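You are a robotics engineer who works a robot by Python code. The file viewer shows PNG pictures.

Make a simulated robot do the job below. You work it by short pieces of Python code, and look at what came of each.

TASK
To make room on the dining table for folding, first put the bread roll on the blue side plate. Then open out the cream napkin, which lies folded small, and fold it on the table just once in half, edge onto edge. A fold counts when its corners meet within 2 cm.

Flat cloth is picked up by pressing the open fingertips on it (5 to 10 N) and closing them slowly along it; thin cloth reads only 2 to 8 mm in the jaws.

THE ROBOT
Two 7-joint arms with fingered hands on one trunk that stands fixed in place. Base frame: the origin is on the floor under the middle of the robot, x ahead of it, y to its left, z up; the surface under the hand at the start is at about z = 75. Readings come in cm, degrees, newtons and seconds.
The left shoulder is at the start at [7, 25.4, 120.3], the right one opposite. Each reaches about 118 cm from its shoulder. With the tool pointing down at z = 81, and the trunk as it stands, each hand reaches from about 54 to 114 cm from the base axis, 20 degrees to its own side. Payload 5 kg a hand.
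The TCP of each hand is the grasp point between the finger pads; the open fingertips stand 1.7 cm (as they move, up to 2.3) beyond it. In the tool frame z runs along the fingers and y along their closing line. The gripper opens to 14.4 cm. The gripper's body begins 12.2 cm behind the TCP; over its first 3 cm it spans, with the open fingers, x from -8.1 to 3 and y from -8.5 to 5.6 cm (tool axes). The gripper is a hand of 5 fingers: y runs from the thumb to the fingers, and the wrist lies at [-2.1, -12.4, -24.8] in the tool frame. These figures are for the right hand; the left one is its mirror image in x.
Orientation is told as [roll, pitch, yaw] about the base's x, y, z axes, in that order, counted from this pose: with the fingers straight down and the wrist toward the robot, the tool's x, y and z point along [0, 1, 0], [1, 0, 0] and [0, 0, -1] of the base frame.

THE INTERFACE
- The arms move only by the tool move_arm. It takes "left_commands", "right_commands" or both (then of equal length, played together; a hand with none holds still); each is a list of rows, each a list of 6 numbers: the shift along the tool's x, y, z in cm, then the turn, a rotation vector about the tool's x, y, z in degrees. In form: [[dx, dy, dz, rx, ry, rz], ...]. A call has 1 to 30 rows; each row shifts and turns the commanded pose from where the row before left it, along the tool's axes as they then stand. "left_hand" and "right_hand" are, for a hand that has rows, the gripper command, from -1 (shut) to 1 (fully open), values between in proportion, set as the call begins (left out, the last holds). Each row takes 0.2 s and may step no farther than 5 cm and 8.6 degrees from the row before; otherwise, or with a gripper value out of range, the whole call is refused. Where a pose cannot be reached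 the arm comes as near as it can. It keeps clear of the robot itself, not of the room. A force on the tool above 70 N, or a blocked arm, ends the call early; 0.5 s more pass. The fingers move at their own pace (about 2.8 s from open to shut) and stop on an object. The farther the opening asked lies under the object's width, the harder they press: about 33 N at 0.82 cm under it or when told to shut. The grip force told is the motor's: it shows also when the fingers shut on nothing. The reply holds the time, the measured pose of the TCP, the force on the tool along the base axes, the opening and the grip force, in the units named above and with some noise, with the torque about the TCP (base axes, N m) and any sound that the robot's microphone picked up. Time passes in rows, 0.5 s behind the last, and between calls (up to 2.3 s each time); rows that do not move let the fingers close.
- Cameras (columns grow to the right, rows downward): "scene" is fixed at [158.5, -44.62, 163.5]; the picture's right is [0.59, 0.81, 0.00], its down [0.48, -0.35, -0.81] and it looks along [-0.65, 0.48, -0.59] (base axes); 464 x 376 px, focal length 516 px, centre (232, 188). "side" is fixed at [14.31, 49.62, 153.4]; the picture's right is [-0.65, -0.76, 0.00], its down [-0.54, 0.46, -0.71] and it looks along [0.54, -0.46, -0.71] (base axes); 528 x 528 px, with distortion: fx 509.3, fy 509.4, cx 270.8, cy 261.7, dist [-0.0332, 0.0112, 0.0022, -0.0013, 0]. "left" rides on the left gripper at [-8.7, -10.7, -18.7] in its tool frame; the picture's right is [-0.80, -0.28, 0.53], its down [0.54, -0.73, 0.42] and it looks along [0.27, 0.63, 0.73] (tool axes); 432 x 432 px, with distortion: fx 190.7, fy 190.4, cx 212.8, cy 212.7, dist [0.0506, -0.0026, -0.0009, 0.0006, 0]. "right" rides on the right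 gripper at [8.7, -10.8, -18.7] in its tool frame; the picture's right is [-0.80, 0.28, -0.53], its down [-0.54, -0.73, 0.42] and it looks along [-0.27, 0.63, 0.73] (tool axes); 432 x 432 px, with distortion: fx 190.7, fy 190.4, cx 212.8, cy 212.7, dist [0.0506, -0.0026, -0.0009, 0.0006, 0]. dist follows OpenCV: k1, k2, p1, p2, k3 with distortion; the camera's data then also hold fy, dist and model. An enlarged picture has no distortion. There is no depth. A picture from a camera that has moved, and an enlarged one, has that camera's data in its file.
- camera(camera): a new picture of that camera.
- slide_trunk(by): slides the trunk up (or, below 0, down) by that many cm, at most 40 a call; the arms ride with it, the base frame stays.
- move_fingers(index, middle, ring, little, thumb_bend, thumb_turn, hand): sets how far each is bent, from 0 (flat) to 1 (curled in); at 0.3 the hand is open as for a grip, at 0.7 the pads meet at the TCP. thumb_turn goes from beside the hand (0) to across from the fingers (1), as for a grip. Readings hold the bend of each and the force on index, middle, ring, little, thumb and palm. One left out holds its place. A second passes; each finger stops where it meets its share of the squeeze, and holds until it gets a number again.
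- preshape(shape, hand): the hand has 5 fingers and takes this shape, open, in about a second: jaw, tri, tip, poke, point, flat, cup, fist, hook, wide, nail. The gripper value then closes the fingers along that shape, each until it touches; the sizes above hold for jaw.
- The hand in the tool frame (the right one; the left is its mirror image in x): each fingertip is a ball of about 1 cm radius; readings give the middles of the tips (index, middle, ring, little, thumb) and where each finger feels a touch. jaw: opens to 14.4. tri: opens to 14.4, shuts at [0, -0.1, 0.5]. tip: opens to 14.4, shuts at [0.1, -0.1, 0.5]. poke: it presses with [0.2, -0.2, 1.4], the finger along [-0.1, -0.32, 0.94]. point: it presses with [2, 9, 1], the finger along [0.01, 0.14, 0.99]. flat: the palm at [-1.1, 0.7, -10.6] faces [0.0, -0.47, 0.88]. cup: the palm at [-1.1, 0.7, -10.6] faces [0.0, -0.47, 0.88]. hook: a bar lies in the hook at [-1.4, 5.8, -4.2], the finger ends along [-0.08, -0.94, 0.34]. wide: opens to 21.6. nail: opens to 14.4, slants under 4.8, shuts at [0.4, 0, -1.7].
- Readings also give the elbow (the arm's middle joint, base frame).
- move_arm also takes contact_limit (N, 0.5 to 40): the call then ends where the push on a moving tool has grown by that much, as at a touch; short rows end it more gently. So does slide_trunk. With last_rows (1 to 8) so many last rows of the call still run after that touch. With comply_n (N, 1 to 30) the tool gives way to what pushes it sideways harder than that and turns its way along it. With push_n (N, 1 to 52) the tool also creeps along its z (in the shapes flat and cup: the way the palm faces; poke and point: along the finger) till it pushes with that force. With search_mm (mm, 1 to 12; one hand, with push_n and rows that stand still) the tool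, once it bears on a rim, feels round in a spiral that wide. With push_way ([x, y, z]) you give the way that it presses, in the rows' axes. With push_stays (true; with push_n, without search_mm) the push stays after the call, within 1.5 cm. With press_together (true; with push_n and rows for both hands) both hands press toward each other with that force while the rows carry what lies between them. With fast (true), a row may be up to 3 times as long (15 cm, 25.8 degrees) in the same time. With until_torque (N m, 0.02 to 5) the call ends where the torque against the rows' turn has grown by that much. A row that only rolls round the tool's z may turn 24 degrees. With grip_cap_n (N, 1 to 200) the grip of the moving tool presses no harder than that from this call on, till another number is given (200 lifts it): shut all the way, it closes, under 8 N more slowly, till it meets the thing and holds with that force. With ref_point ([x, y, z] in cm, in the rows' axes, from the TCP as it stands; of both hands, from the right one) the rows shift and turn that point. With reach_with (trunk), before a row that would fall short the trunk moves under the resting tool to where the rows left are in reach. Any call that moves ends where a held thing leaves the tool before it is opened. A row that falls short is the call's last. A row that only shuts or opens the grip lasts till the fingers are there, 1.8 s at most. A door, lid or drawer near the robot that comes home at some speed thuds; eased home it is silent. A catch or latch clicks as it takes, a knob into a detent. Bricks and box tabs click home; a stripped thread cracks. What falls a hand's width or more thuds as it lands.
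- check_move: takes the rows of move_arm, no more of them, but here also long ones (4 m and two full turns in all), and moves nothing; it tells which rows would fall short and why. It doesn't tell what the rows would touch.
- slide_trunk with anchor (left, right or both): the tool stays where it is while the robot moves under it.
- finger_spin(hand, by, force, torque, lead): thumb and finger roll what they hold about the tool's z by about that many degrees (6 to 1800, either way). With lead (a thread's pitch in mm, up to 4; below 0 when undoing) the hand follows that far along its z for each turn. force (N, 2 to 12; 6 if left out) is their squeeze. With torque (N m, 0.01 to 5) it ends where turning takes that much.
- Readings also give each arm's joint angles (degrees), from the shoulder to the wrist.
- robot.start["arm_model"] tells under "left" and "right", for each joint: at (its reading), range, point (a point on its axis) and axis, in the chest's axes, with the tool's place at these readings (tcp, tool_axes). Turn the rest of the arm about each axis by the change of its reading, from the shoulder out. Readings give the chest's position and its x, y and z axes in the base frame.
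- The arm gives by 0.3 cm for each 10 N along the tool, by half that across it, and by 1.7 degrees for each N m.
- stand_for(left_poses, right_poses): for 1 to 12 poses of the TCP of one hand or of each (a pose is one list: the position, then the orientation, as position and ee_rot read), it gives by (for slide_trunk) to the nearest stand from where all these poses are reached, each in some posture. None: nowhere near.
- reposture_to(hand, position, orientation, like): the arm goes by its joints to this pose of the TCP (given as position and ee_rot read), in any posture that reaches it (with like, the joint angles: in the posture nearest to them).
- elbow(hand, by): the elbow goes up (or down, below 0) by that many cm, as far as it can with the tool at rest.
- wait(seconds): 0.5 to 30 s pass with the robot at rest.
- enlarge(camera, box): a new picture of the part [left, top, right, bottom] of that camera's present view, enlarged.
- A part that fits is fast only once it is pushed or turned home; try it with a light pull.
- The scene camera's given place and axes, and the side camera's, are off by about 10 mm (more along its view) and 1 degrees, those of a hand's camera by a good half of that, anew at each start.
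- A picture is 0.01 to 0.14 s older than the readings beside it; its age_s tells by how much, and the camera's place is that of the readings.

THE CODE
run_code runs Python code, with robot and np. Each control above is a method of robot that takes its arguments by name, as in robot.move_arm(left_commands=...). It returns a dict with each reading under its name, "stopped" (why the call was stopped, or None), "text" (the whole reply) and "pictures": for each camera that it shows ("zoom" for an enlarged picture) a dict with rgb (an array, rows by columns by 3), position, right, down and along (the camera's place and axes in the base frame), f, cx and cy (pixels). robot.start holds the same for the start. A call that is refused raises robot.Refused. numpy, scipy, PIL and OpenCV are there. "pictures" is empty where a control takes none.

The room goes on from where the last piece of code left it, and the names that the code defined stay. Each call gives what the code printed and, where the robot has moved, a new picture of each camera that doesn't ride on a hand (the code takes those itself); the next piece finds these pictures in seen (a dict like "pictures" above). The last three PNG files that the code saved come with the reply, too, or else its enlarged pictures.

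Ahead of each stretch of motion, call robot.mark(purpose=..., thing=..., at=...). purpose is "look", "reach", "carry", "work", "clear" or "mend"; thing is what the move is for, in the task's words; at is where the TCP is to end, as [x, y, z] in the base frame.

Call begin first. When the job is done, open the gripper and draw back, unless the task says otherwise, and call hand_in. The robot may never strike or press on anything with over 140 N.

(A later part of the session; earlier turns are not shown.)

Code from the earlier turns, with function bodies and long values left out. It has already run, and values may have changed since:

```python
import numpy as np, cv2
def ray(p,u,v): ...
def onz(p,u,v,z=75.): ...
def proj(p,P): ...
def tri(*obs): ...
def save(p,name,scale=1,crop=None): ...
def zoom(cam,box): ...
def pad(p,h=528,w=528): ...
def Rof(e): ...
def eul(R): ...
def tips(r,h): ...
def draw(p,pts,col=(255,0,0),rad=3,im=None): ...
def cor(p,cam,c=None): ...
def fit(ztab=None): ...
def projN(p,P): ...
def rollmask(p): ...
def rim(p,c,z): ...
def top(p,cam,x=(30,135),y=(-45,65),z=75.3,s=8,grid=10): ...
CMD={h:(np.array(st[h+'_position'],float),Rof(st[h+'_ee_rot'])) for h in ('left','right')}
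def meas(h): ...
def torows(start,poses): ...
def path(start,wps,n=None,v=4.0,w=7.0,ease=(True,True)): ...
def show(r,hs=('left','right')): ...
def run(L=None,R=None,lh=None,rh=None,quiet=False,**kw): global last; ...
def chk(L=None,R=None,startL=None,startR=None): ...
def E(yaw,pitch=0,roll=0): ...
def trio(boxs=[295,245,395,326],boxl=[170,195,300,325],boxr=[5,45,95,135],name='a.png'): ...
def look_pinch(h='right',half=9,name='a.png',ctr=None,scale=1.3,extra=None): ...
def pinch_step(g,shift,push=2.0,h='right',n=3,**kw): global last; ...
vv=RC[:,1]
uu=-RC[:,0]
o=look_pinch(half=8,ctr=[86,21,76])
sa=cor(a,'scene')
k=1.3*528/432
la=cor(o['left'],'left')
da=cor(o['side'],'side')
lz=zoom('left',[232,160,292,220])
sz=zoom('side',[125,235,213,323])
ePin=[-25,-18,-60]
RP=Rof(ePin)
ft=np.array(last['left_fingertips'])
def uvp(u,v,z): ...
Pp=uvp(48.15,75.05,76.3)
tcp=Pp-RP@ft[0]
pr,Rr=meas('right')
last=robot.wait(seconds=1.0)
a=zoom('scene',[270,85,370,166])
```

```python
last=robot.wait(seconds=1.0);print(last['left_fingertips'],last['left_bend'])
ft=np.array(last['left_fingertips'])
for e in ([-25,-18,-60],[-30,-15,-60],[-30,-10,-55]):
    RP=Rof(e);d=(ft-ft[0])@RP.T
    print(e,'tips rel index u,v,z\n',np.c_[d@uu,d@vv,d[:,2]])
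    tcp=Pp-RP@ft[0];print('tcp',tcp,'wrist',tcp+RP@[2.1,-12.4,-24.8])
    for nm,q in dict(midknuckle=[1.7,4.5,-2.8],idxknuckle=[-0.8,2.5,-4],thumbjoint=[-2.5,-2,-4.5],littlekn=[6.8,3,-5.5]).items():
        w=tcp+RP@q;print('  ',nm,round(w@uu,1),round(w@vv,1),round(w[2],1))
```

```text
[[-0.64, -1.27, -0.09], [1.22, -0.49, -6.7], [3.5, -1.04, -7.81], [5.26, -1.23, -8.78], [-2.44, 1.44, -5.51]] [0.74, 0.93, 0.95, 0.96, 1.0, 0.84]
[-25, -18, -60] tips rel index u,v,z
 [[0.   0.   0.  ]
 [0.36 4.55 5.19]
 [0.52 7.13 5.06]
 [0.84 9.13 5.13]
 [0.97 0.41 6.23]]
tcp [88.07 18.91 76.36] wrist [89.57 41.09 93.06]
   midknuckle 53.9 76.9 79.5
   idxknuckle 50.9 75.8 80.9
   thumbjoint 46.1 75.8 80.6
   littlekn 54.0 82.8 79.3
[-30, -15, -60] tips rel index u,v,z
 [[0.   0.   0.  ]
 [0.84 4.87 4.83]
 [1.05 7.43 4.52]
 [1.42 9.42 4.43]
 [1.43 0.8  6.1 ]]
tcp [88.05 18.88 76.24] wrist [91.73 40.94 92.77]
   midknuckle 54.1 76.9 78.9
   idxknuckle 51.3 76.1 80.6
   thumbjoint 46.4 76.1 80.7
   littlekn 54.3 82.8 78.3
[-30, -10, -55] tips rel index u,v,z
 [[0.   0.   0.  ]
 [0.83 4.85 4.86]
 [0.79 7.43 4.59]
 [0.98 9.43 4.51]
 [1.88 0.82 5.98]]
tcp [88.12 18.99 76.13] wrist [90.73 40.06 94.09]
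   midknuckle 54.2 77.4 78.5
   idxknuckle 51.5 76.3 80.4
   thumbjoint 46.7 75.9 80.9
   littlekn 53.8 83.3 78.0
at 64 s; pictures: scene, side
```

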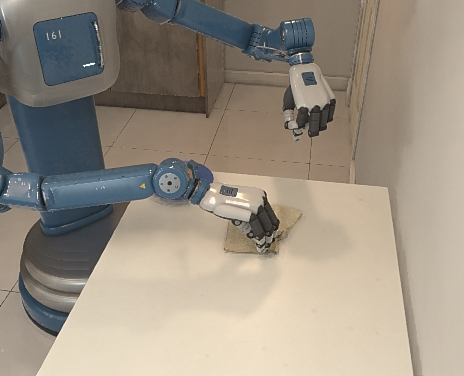

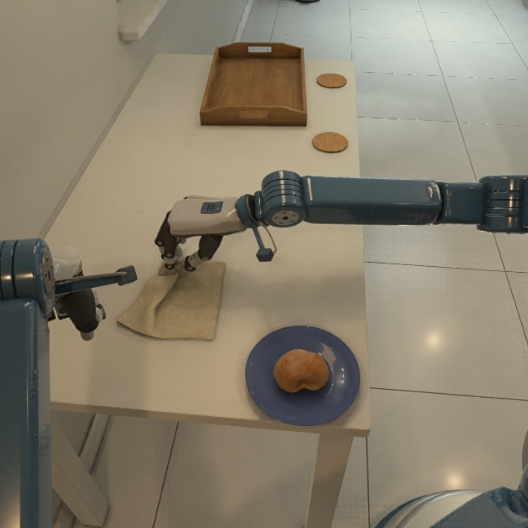

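```python
ePin=[-32,-14,-58];RP=Rof(ePin)
tcpP=Pp-RP@ft[0]
chk(L=[(tcpP+7*vv-6*uu+[0,0,9],ePin),(tcpP+1.6*vv+[0,0,2.2],ePin),(tcpP,ePin)])
robot.mark(purpose='reach',thing='cream napkin',at=list(map(float,tcpP)))
run(L=path(CMD['left'],[(tcpP+7*vv-7*uu+[0,0,9],[-24,-10,-48]),(tcpP+3.5*vv-1*uu+[0,0,4.2],ePin),(tcpP+1.7*vv+[0,0,2.2],ePin)],v=3.5))
T=tips(last,'left');print(T[0],T[0]@uu,T[0]@vv)
o=look_pinch(half=8,ctr=[87,20,78])
a=zoom('scene',[262,216,316,260]);save(draw(cor(a,'scene'),[T[0],Pp,Pp-[0,0,1.1]]),'b.png',2.5)
```

```text
left hand would fall short: row 1, 2 (row 1: the arm is stretched; short by 0.5 cm and 1.0 degrees; another posture of the arm reaches the last pose; with reach_with the robot looks for a place from which the rows are in reach)
left fingertips at the last pose, as now bent (base frame): [[87.0, 19.7, 76.3], [91.1, 22.8, 81.0], [93.0, 24.5, 80.6], [94.6, 25.7, 80.4], [88.9, 19.4, 82.4]]
t 66.5 stopped None
  left [90.09, 23.21, 81.08] [-31.5, -13.8, -56.2] F [0.1, -0.5, 0.1] open 0.0 grip 0.2 ff [0.1, 0.1, 0.1, 0.0, 0.1, 0.0]
  > left hand out of reach, approached as far as the arm can: row 11 (row 11: the arm is stretched; short by 0.7 cm and 1.0 degrees)
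  > left joints allow a turn about the tool's z of: [0.0, 0.0]
[88.93 24.04 81.18] 46.58375861956035 79.48114767762017
at 67 s; pictures: scene, side, a.png, b.png
```

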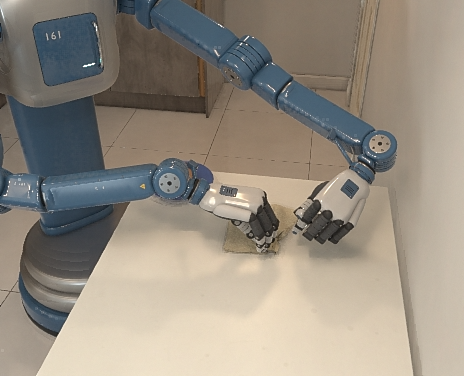

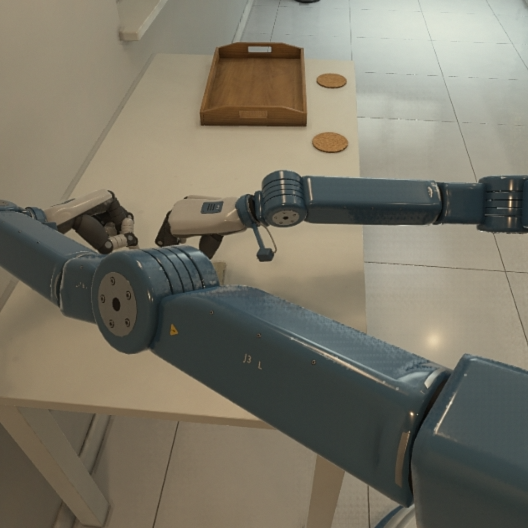

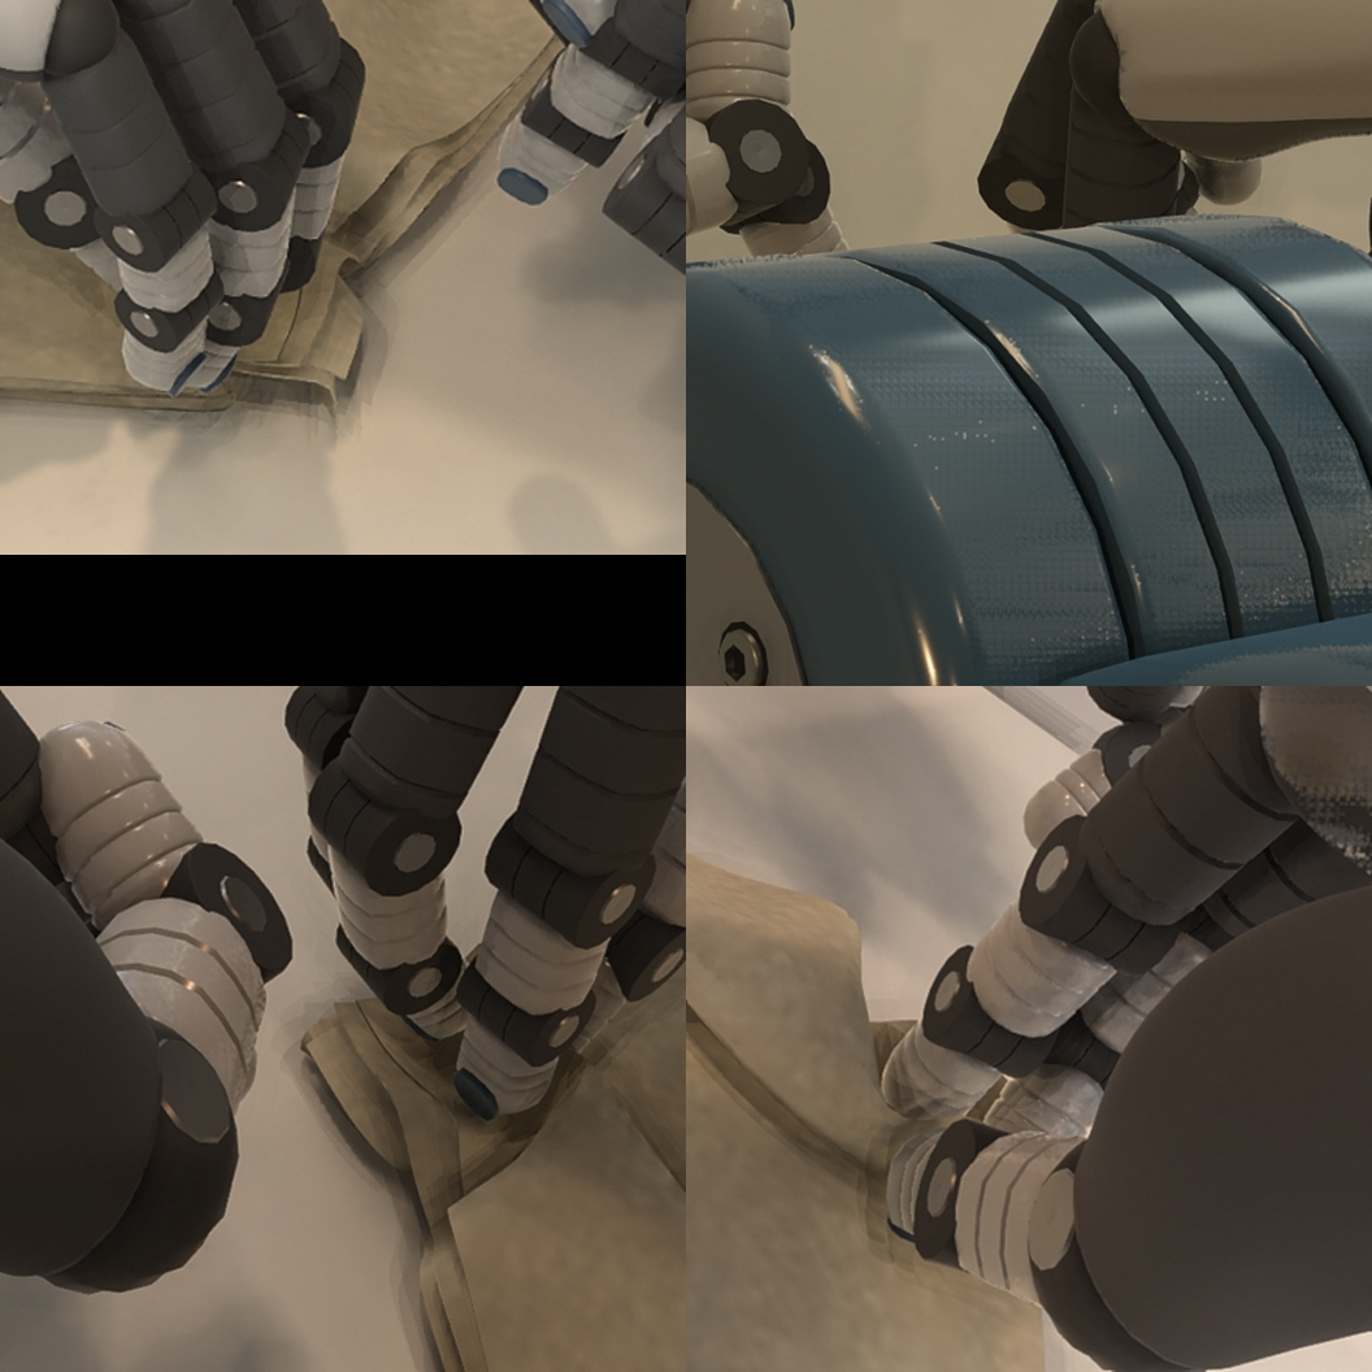

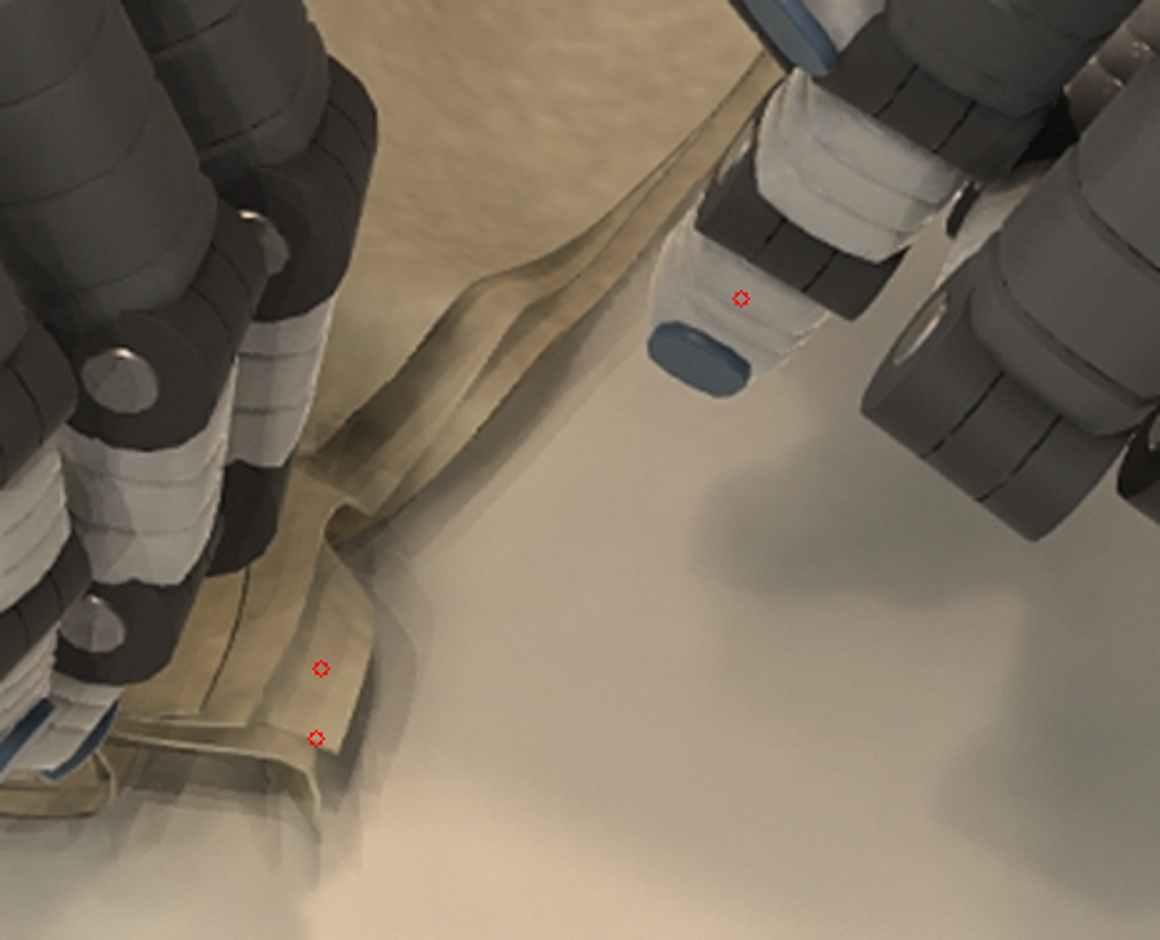

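```python
CMD['left']=meas('left');print(last['left_joint angles'],last['chest position'])
sh=np.array(last['chest position'])+np.array([6.35,25.18,0.1])
print('now',np.linalg.norm(CMD['left'][0]+CMD['left'][1]@[2.1,-12.4,-24.8]-sh))
for e in ([-32,-14,-58],[-30,-18,-52],[-32,-18,-48],[-33,-20,-45],[-30,-20,-55]):
    R_=Rof(e);d=(ft-ft[0])@R_.T;t=Pp-R_@ft[0]
    print(e,'dist',np.linalg.norm(t+1.0*vv+[0,0,1.5]+R_@[2.1,-12.4,-24.8]-sh).round(1),'thumb uvz',np.array([d[4]@uu,d[4]@vv,d[4,2]]),[np.array([w@uu,w@vv,w[2]]) for w in (t+R_@[-2.5,-2,-4.5],t+R_@[6.8,3,-5.5],t+R_@[-2,-7.5,-12])])
lz=zoom('left',[190,235,262,307]);save(lz,'a.png',2.5)
```

```text
[72.2, 14.4, -25.8, 7.8, 87.7, -89.8, -66.3] [0.87, 0.1, 120.12]
now 90.95361070229129
[-32, -14, -58] dist 90.7 thumb uvz [1.57 1.01 6.04] [array([46.53, 76.22, 80.71]), array([54.17, 83.04, 77.96]), array([40.93, 82.09, 85.29])]
[-30, -18, -52] dist 87.8 thumb uvz [0.99 1.03 6.16] [array([46.08, 75.92, 80.59]), array([53.07, 83.63, 78.54]), array([39.53, 81.  , 84.83])]
[-32, -18, -48] dist 87.1 thumb uvz [0.94 1.29 6.12] [array([46.05, 75.94, 80.57]), array([52.56, 83.97, 78.23]), array([39.21, 80.76, 84.67])]
[-33, -20, -45] dist 86.3 thumb uvz [0.67 1.44 6.12] [array([45.86, 75.91, 80.48]), array([52.08, 84.2 , 78.22]), array([38.67, 80.48, 84.25])]
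[-30, -20, -55] dist 88.8 thumb uvz [0.83 1.02 6.18] [array([45.99, 76.06, 80.51]), array([53.44, 83.37, 78.67]), array([39.57, 81.5 , 84.5 ])]
at 67 s; pictures: a.png
```

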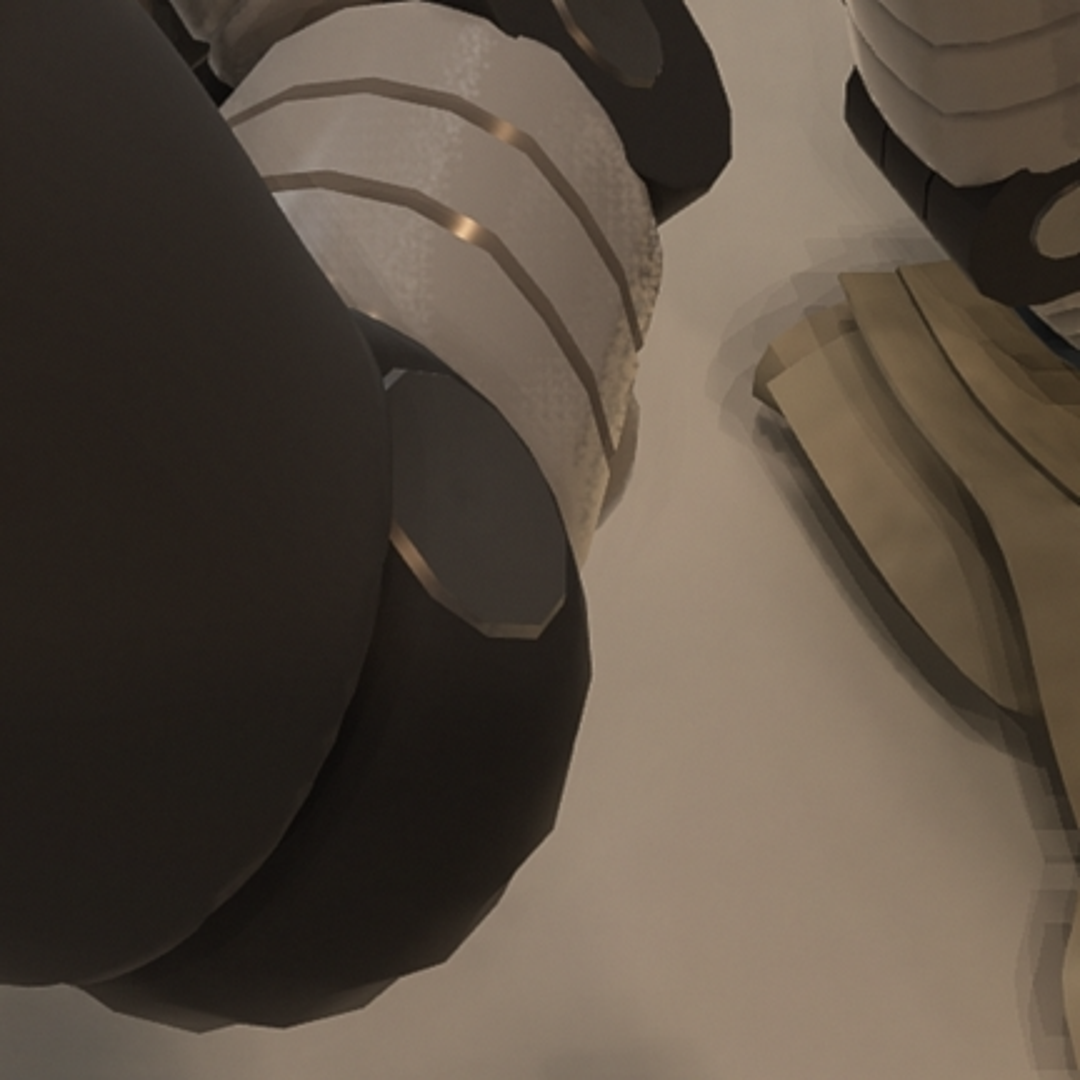

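```python
sa=cor(a,'scene');la=cor(lz,'left')
def UV(P): return np.array([P@uu,P@vv,P[2]])
for n_,s_,l_ in (('L3c',(337,752),(768,385)),('L2c',(245,727),(838,272)),('L1c',(198,713),(897,268)),('L3e',(372,602),(975,690))):
    X,e=tri((sa,s_[0]/2.5,s_[1]/2.5),(la,l_[0]/2.5,l_[1]/2.5));print(n_,UV(X),e)
ePin=[-32,-18,-48];RP=Rof(ePin)
tcpP=Pp-RP@ft[0]
out=run(L=path(CMD['left'],[(tcpP+2.6*vv-0.6*uu+[0,0,3.0],ePin),(tcpP+1.0*vv+[0,0,1.6],ePin)],n=6))
T=tips(last,'left');print(UV(T[0]))
a=zoom('scene',[262,216,316,260]);save(draw(cor(a,'scene'),[T[0],Pp,Pp-[0,0,1.1]]),'b.png',2.5)
lz=zoom('left',[175,215,265,305]);save(draw(cor(lz,'left'),[T[0],Pp,Pp-[0,0,1.1]]),'a.png',2.5)
```

```text
L3c [49.46 75.43 76.18] [0.05, 0.05]
L2c [49.85 74.37 76.78] [0.04, 0.04]
L1c [49.64 73.82 76.71] [0.05, 0.05]
L3e [46.12 75.52 75.57] [0.01, 0.01]
t 69.0 stopped None
  left [88.48, 19.6, 77.97] [-31.6, -17.7, -48.3] F [0.4, 0.6, 0.2] open 0.0 grip 0.1 ff [0.0, 0.1, 0.1, 0.0, 0.0, 0.0]
  > left joints allow a turn about the tool's z of: [10.0, -150.0]
[48.01 75.59 77.98]
at 69 s; pictures: scene, side, b.png, a.png
```

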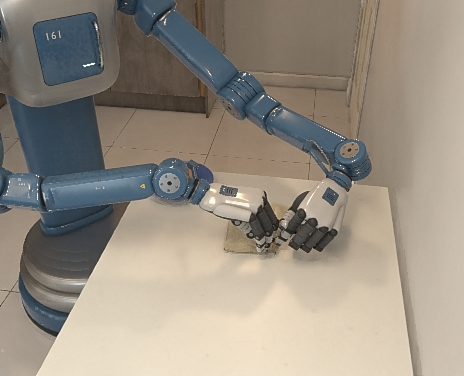

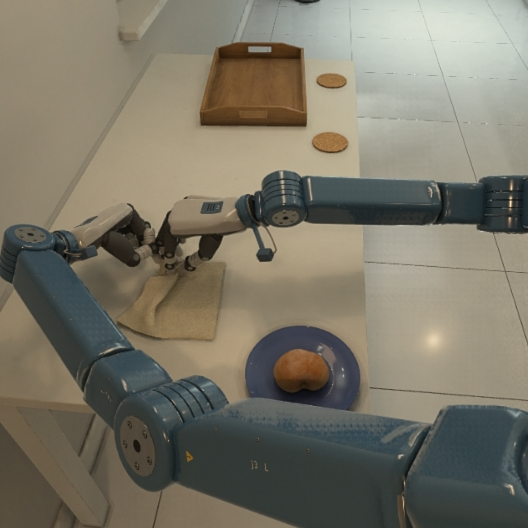

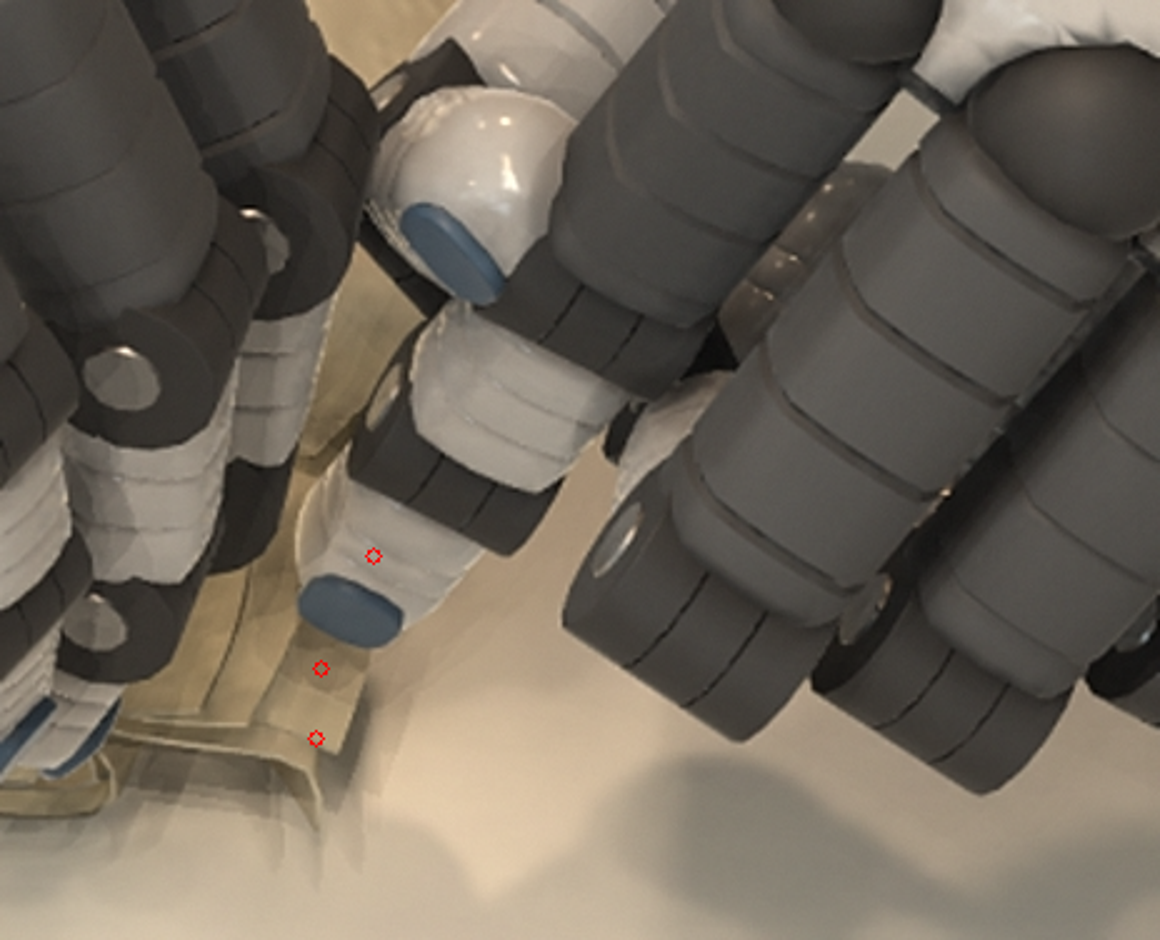

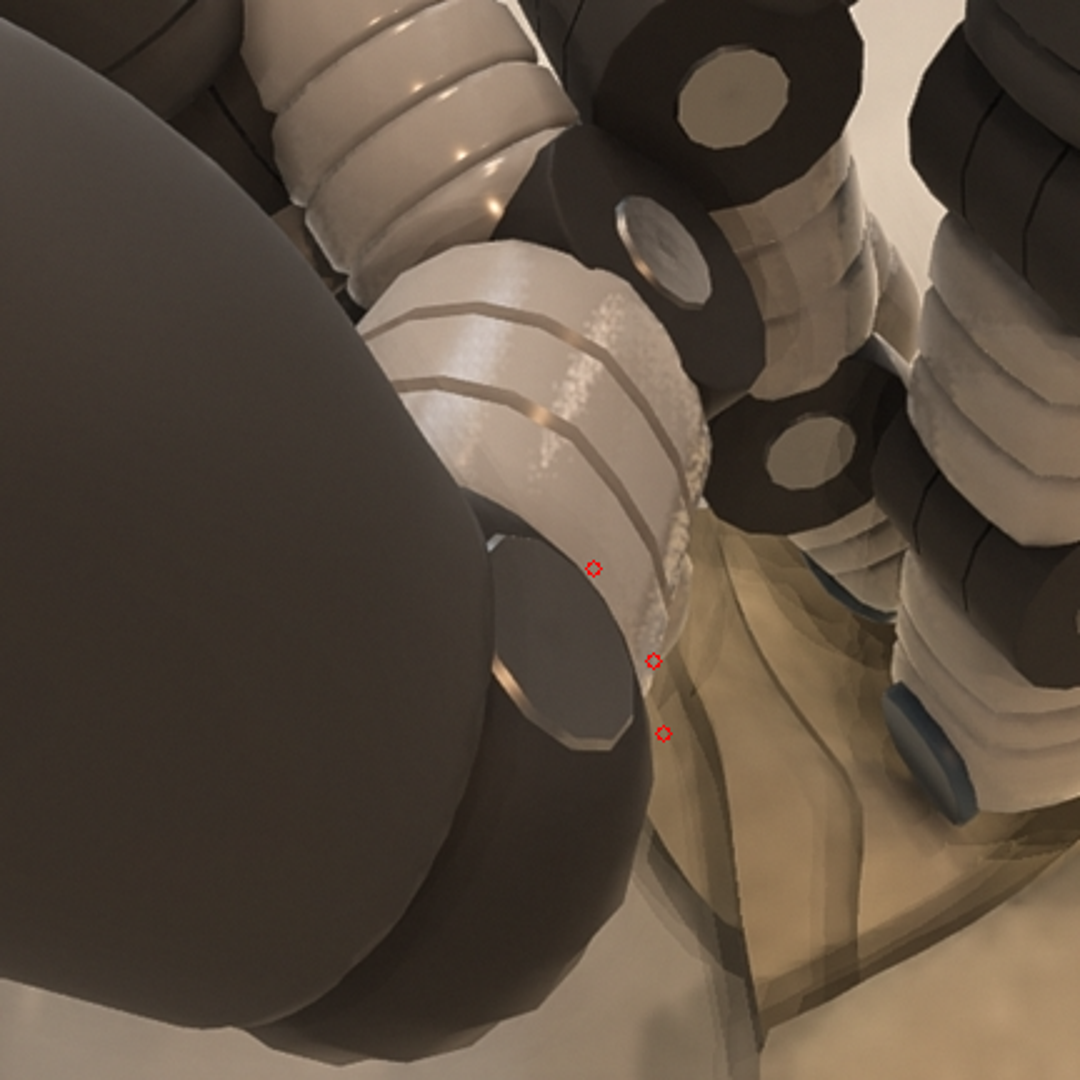

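```python
robot.mark(purpose='work',thing='cream napkin',at=list(map(float,tcpP)))
c0=CMD['left'][0].copy()
ps=[(c0-dv*vv-0.1*uu-[0,0,dz],RP) for dv,dz in ((.2,.4),(.35,.8),(.42,1.15),(.42,1.45),(.42,1.7),(.42,1.9),(.42,2.1),(.42,2.3),(.42,2.5))]
out=run(L=ps,contact_limit=5)
T=tips(last,'left');print(UV(T[0]),last['left_fingertips'][0],last['right_ft_force'])
a=zoom('scene',[262,216,316,260]);save(a,'b.png',2.5)
o=look_pinch(half=6,ctr=[87,20,77],extra=['side','left','right'])
```

```text
t 71.2 stopped stopped in row 9 (left hand): the force on the tool changed by as much as was asked (hand on the other arm); the commanded pose now lies on the row's line, as far along as the tool got
  left [88.09, 19.54, 76.18] [-31.6, -17.7, -48.3] F [0.2, 0.7, 2.7] open 0.0 grip 0.1 ff [1.8, 0.0, 0.1, 0.1, 0.0, 0.0]
  > left joints allow a turn about the tool's z of: [10.0, -150.0]
  > stopped in row 9 (left hand): the force on the tool changed by as much as was asked (hand on the other arm); the commanded pose now lies on the row's line, as far along as the tool got
[47.85 75.39 76.14] [-0.5, -1.21, -0.1] [-0.4, -0.8, -0.3]
at 71 s; pictures: scene, side, b.png
```

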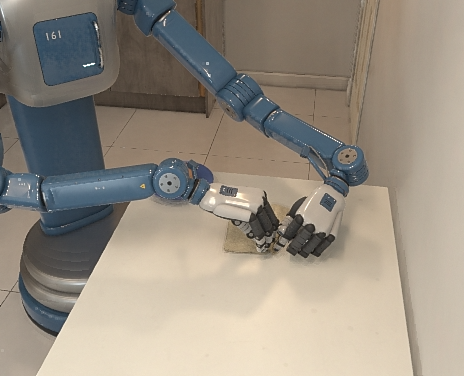

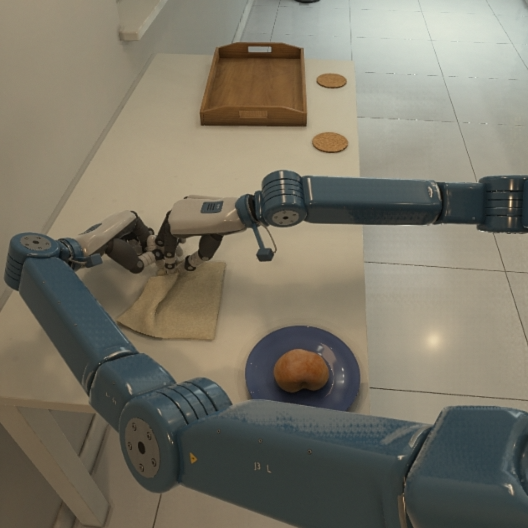

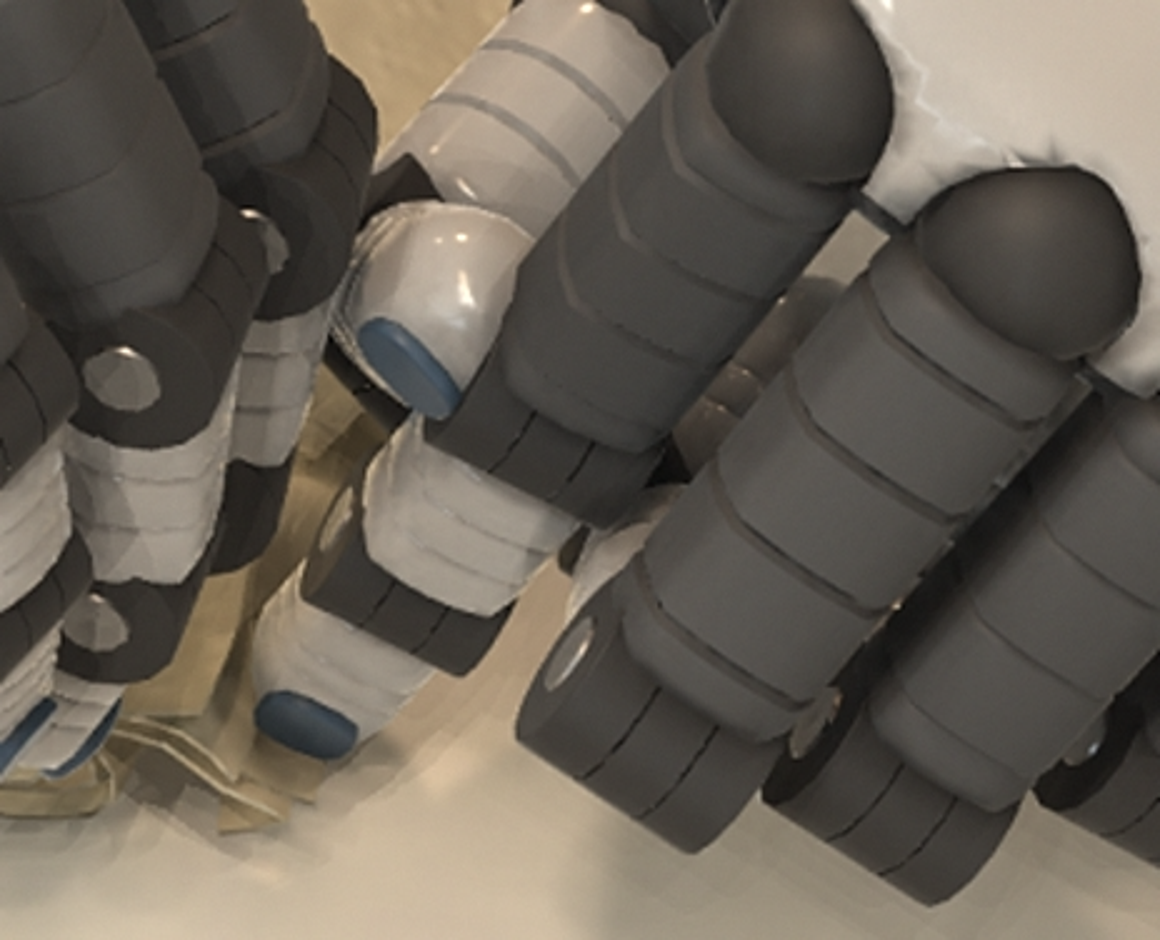

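```python
print(o.keys())
o=look_pinch(half=5,ctr=[87,20,76],extra=['side','left','right'],name='c.png')
```

```text
dict_keys(['side', 'left', 'right'])
at 71 s; pictures: none, as the robot has not moved
```

```python
save(o['side'],'a.png',1.8);save(o['left'],'b.png',2);save(o['right'],'c.png',2)
```

```text
at 71 s; pictures: a.png, b.png, c.png
```

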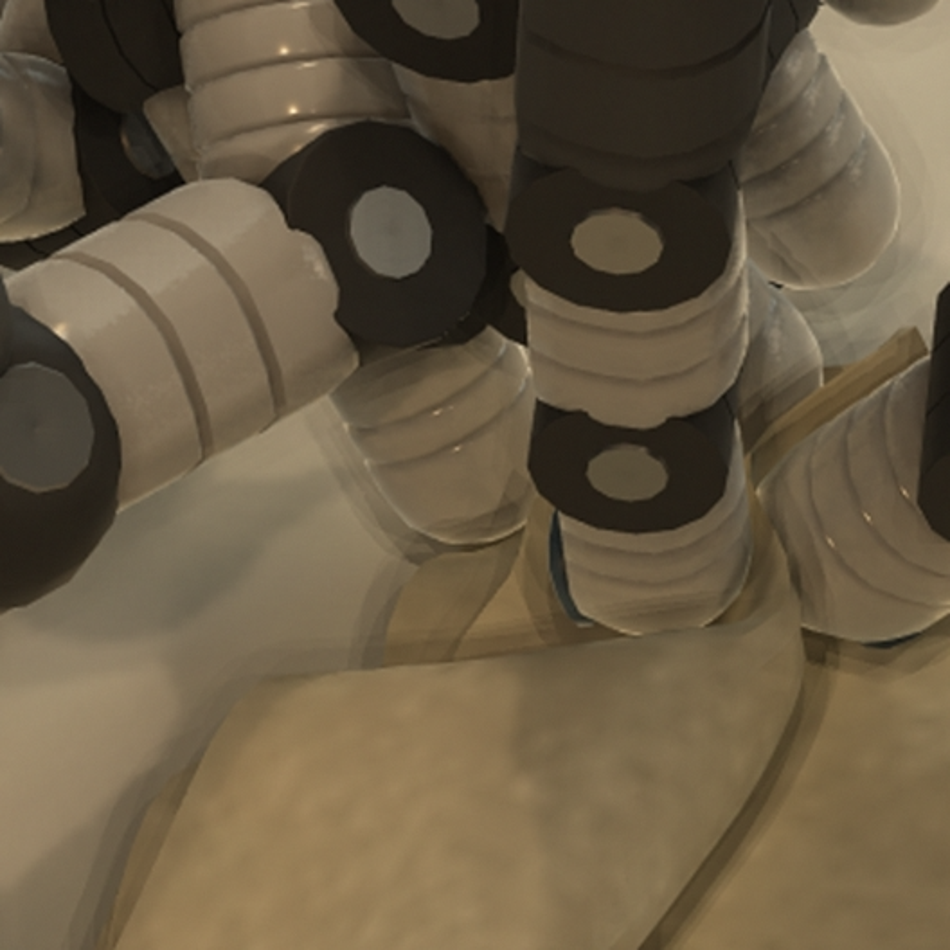

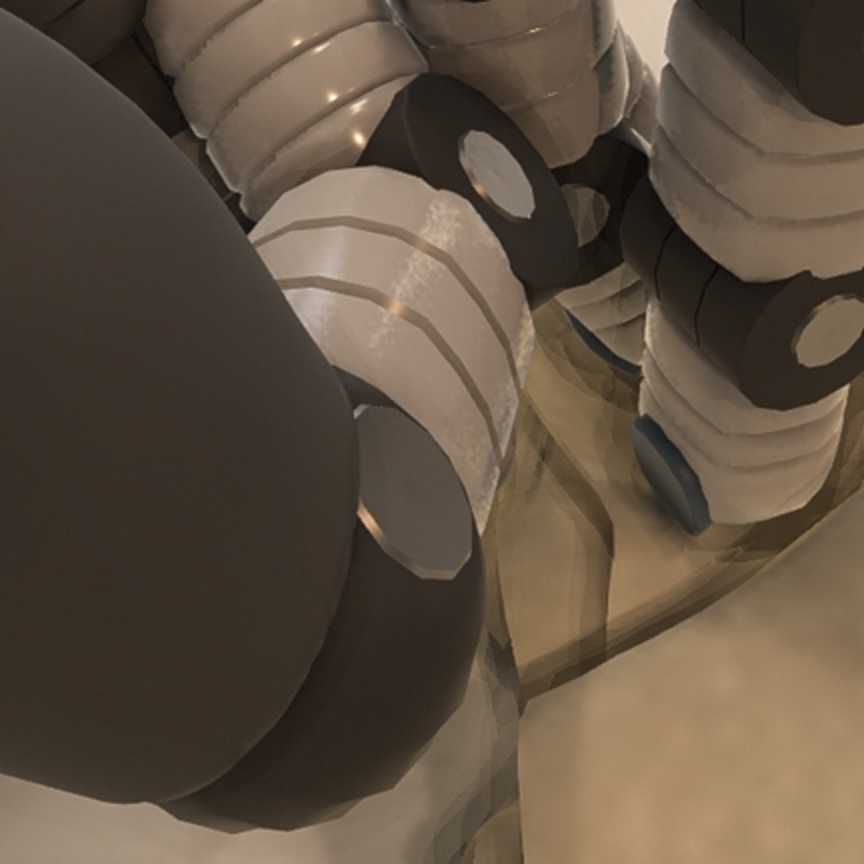

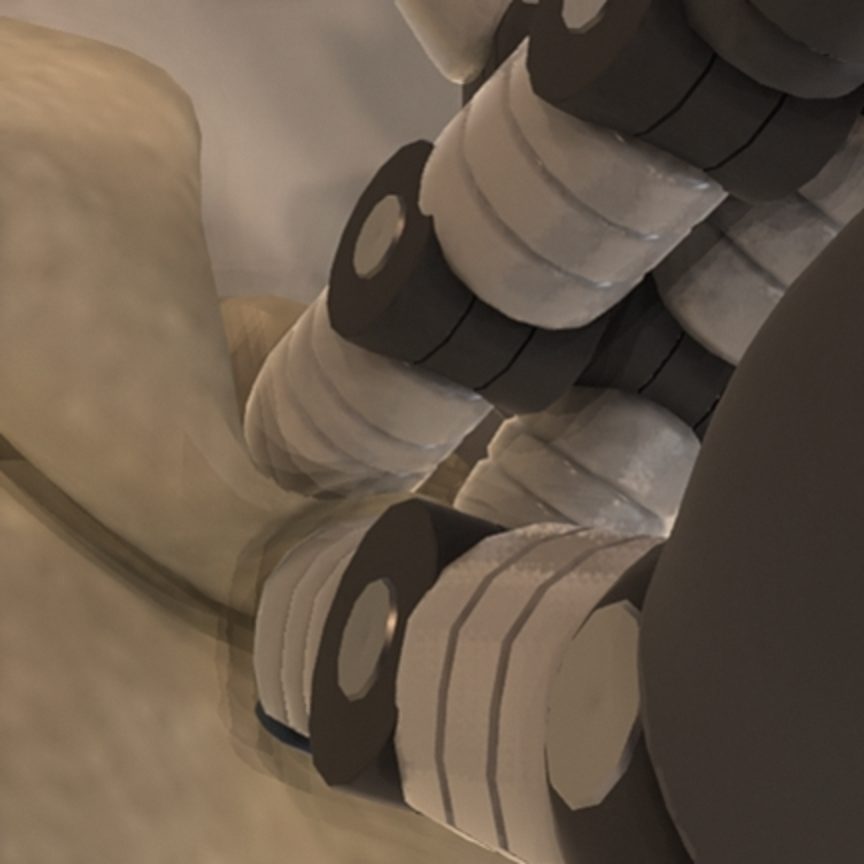

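```python
dn=(CMD['left'][1].T@np.array([0,0,-1.])).tolist()
last=robot.move_arm(left_commands=[[0,0,0,0,0,0]]*5,push_n=8,push_way=dn,push_stays=True);show(last);CMD['left']=meas('left')
print(UV(tips(last,'left')[0]),last.get('left_mean force'),last.get('right_mean force'))
a=zoom('scene',[258,216,312,260]);save(a,'a.png',2.5)
```

```text
t 72.8 stopped None
  left [88.17, 19.36, 76.11] [-31.4, -18.2, -48.3] F [1.2, -0.3, 4.6] open 0.0 grip 0.0 ff [4.3, 0.0, 0.0, 0.1, 0.1, 0.0]
  right [83.59, 18.22, 77.61] [0.3, -25.3, 45.3] F [0.0, 0.5, 0.2] open 0.0 grip 8.2 ff [0.0, 0.1, 0.0, 0.1, 0.1, 0.0]
  > left joints allow a turn about the tool's z of: [10.0, -150.0]
[51.63 75.01 76.11] [-0.57, 0.84, 5.46] [0.02, -0.13, 0.41]
at 73 s; pictures: scene, side, a.png
```

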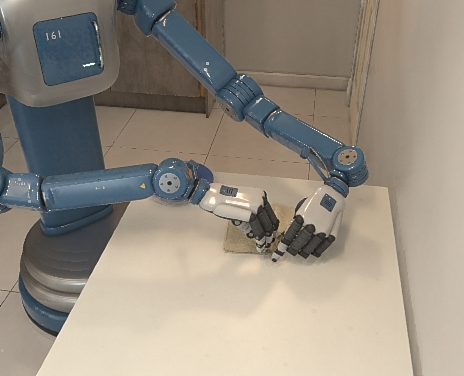

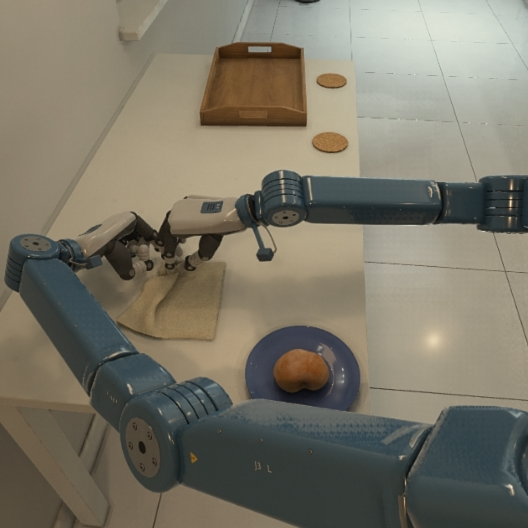

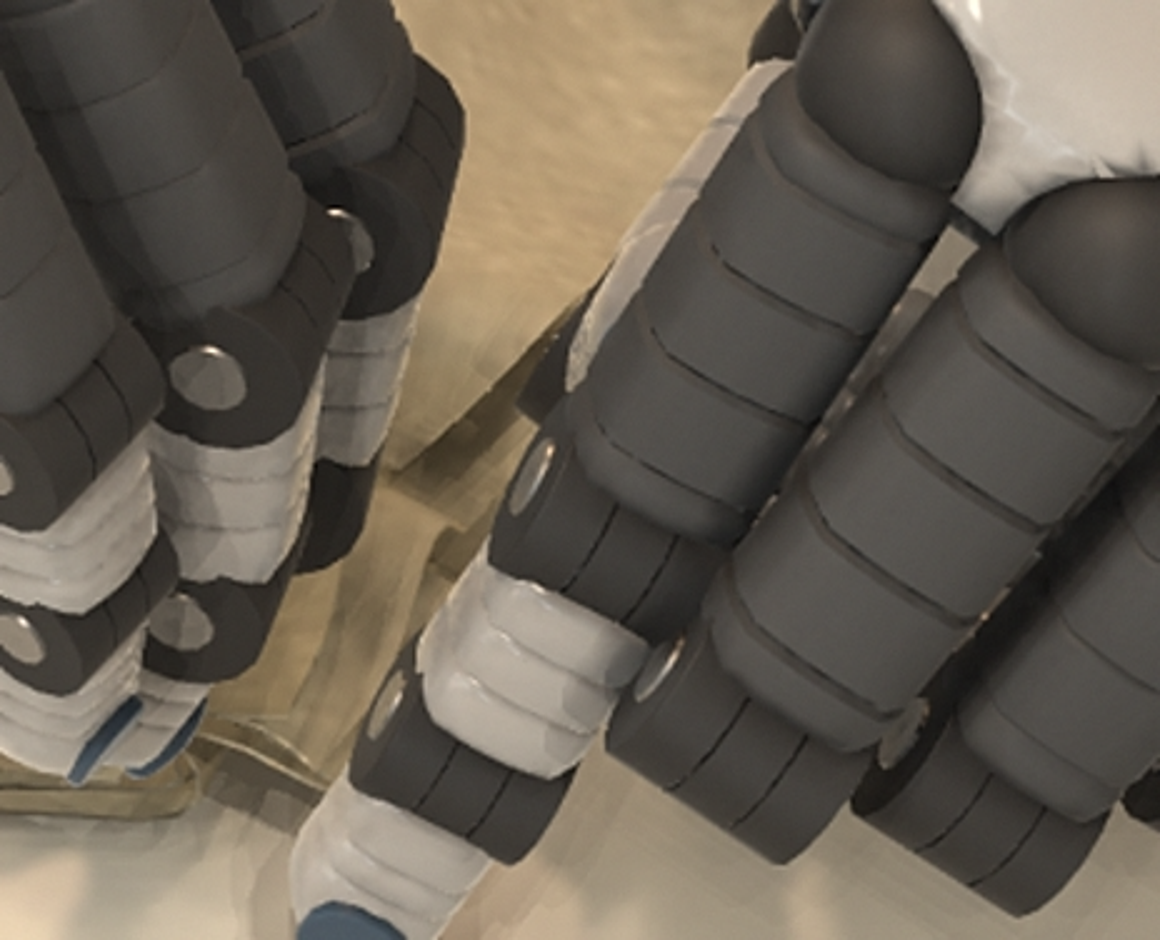

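```python
print(last['text'])
last=robot.wait(seconds=0.6);print(last['left_fingertips'],last['left_bend'],last['left_mean force'],last['left_position'],last['left_ee_rot'])
print(np.array([UV(t) for t in tips(last,'left')]))
o=look_pinch(half=9,ctr=[87,20,78],scale=1.25)
```

```text
t: 72.8
left_position: [88.17, 19.36, 76.11]
left_ee_rot: [-31.4, -18.2, -48.3]
left_ft_force: [1.2, -0.3, 4.6]
left_mean force: [-0.57, 0.84, 5.46]
left_still pressing with: 8
left_wrist_torque: [-0.15, -0.11, 0.03]
left_opening: 0.0
left_gripper_force: 0.0
left_shape: poke
left_bend: [0.58, 0.93, 0.95, 0.96, 1.0, 1.0]
left_finger forces: [4.3, 0.0, 0.0, 0.1, 0.1, 0.0]
left_fingertips: [[0.0, 2.23, 0.86], [1.22, -0.49, -6.7], [3.5, -1.04, -7.81], [5.26, -1.23, -8.78], [-0.9, -0.39, -5.83]]
left_touch: [[0.8, 2.64, 1.84], -, -, -, -]
left_joint angles: [50.5, 19.5, -19.5, 43.2, 89.1, -79.5, -49.9]
left_elbow: [43.46, 39.86, 94.34]
right_position: [83.59, 18.22, 77.61]
right_ee_rot: [0.3, -25.3, 45.3]
right_ft_force: [0.0, 0.5, 0.2]
right_mean force: [0.02, -0.13, 0.41]
right_wrist_torque: [-0.01, 0.0, 0.0]
right_opening: 0.0
right_gripper_force: 8.2
right_shape: jaw
right_bend: [0.69, 0.71, 0.71, 0.71, 0.7, 1.0]
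right_finger forces: [0.0, 0.1, 0.0, 0.1, 0.1, 0.0]
right_fingertips: [[0.9, 0.63, 0.68], [-1.45, 0.56, 0.61], [-3.92, 0.21, 0.13], [-6.08, 0.52, -1.66], [-0.08, -1.31, 0.52]]
right_joint angles: [50.3, 13.9, -63.5, 83.0, 32.5, -36.7, 19.6]
right_elbow: [43.67, -33.86, 91.64]
left joints allow a turn about the tool's z of: [10.0, -150.0]
trunk travel left (down, up): [-30.0, 64.0]
chest position: [0.7, 0.17, 120.02]
chest axes: [[1.0, -0.0001, -0.0063], [0.0001, 1.0, -0.0012], [0.0063, 0.0012, 1.0]]
[[-0.07, 1.36, 0.83], [1.22, -0.49, -6.7], [3.5, -1.04, -7.81], [5.26, -1.23, -8.78], [-0.85, -0.51, -5.78]] [0.62, 0.93, 0.95, 0.96, 1.0, 1.0] [1.35, -1.1, 5.13] [88.21, 19.28, 76.11] [-31.6, -18.3, -48.3]
[[50.87 74.99 75.9 ]
 [47.65 80.25 80.77]
 [47.38 82.8  80.36]
 [47.36 84.82 80.21]
 [47.39 78.02 81.05]]
at 74 s; pictures: scene, side, a.png
```

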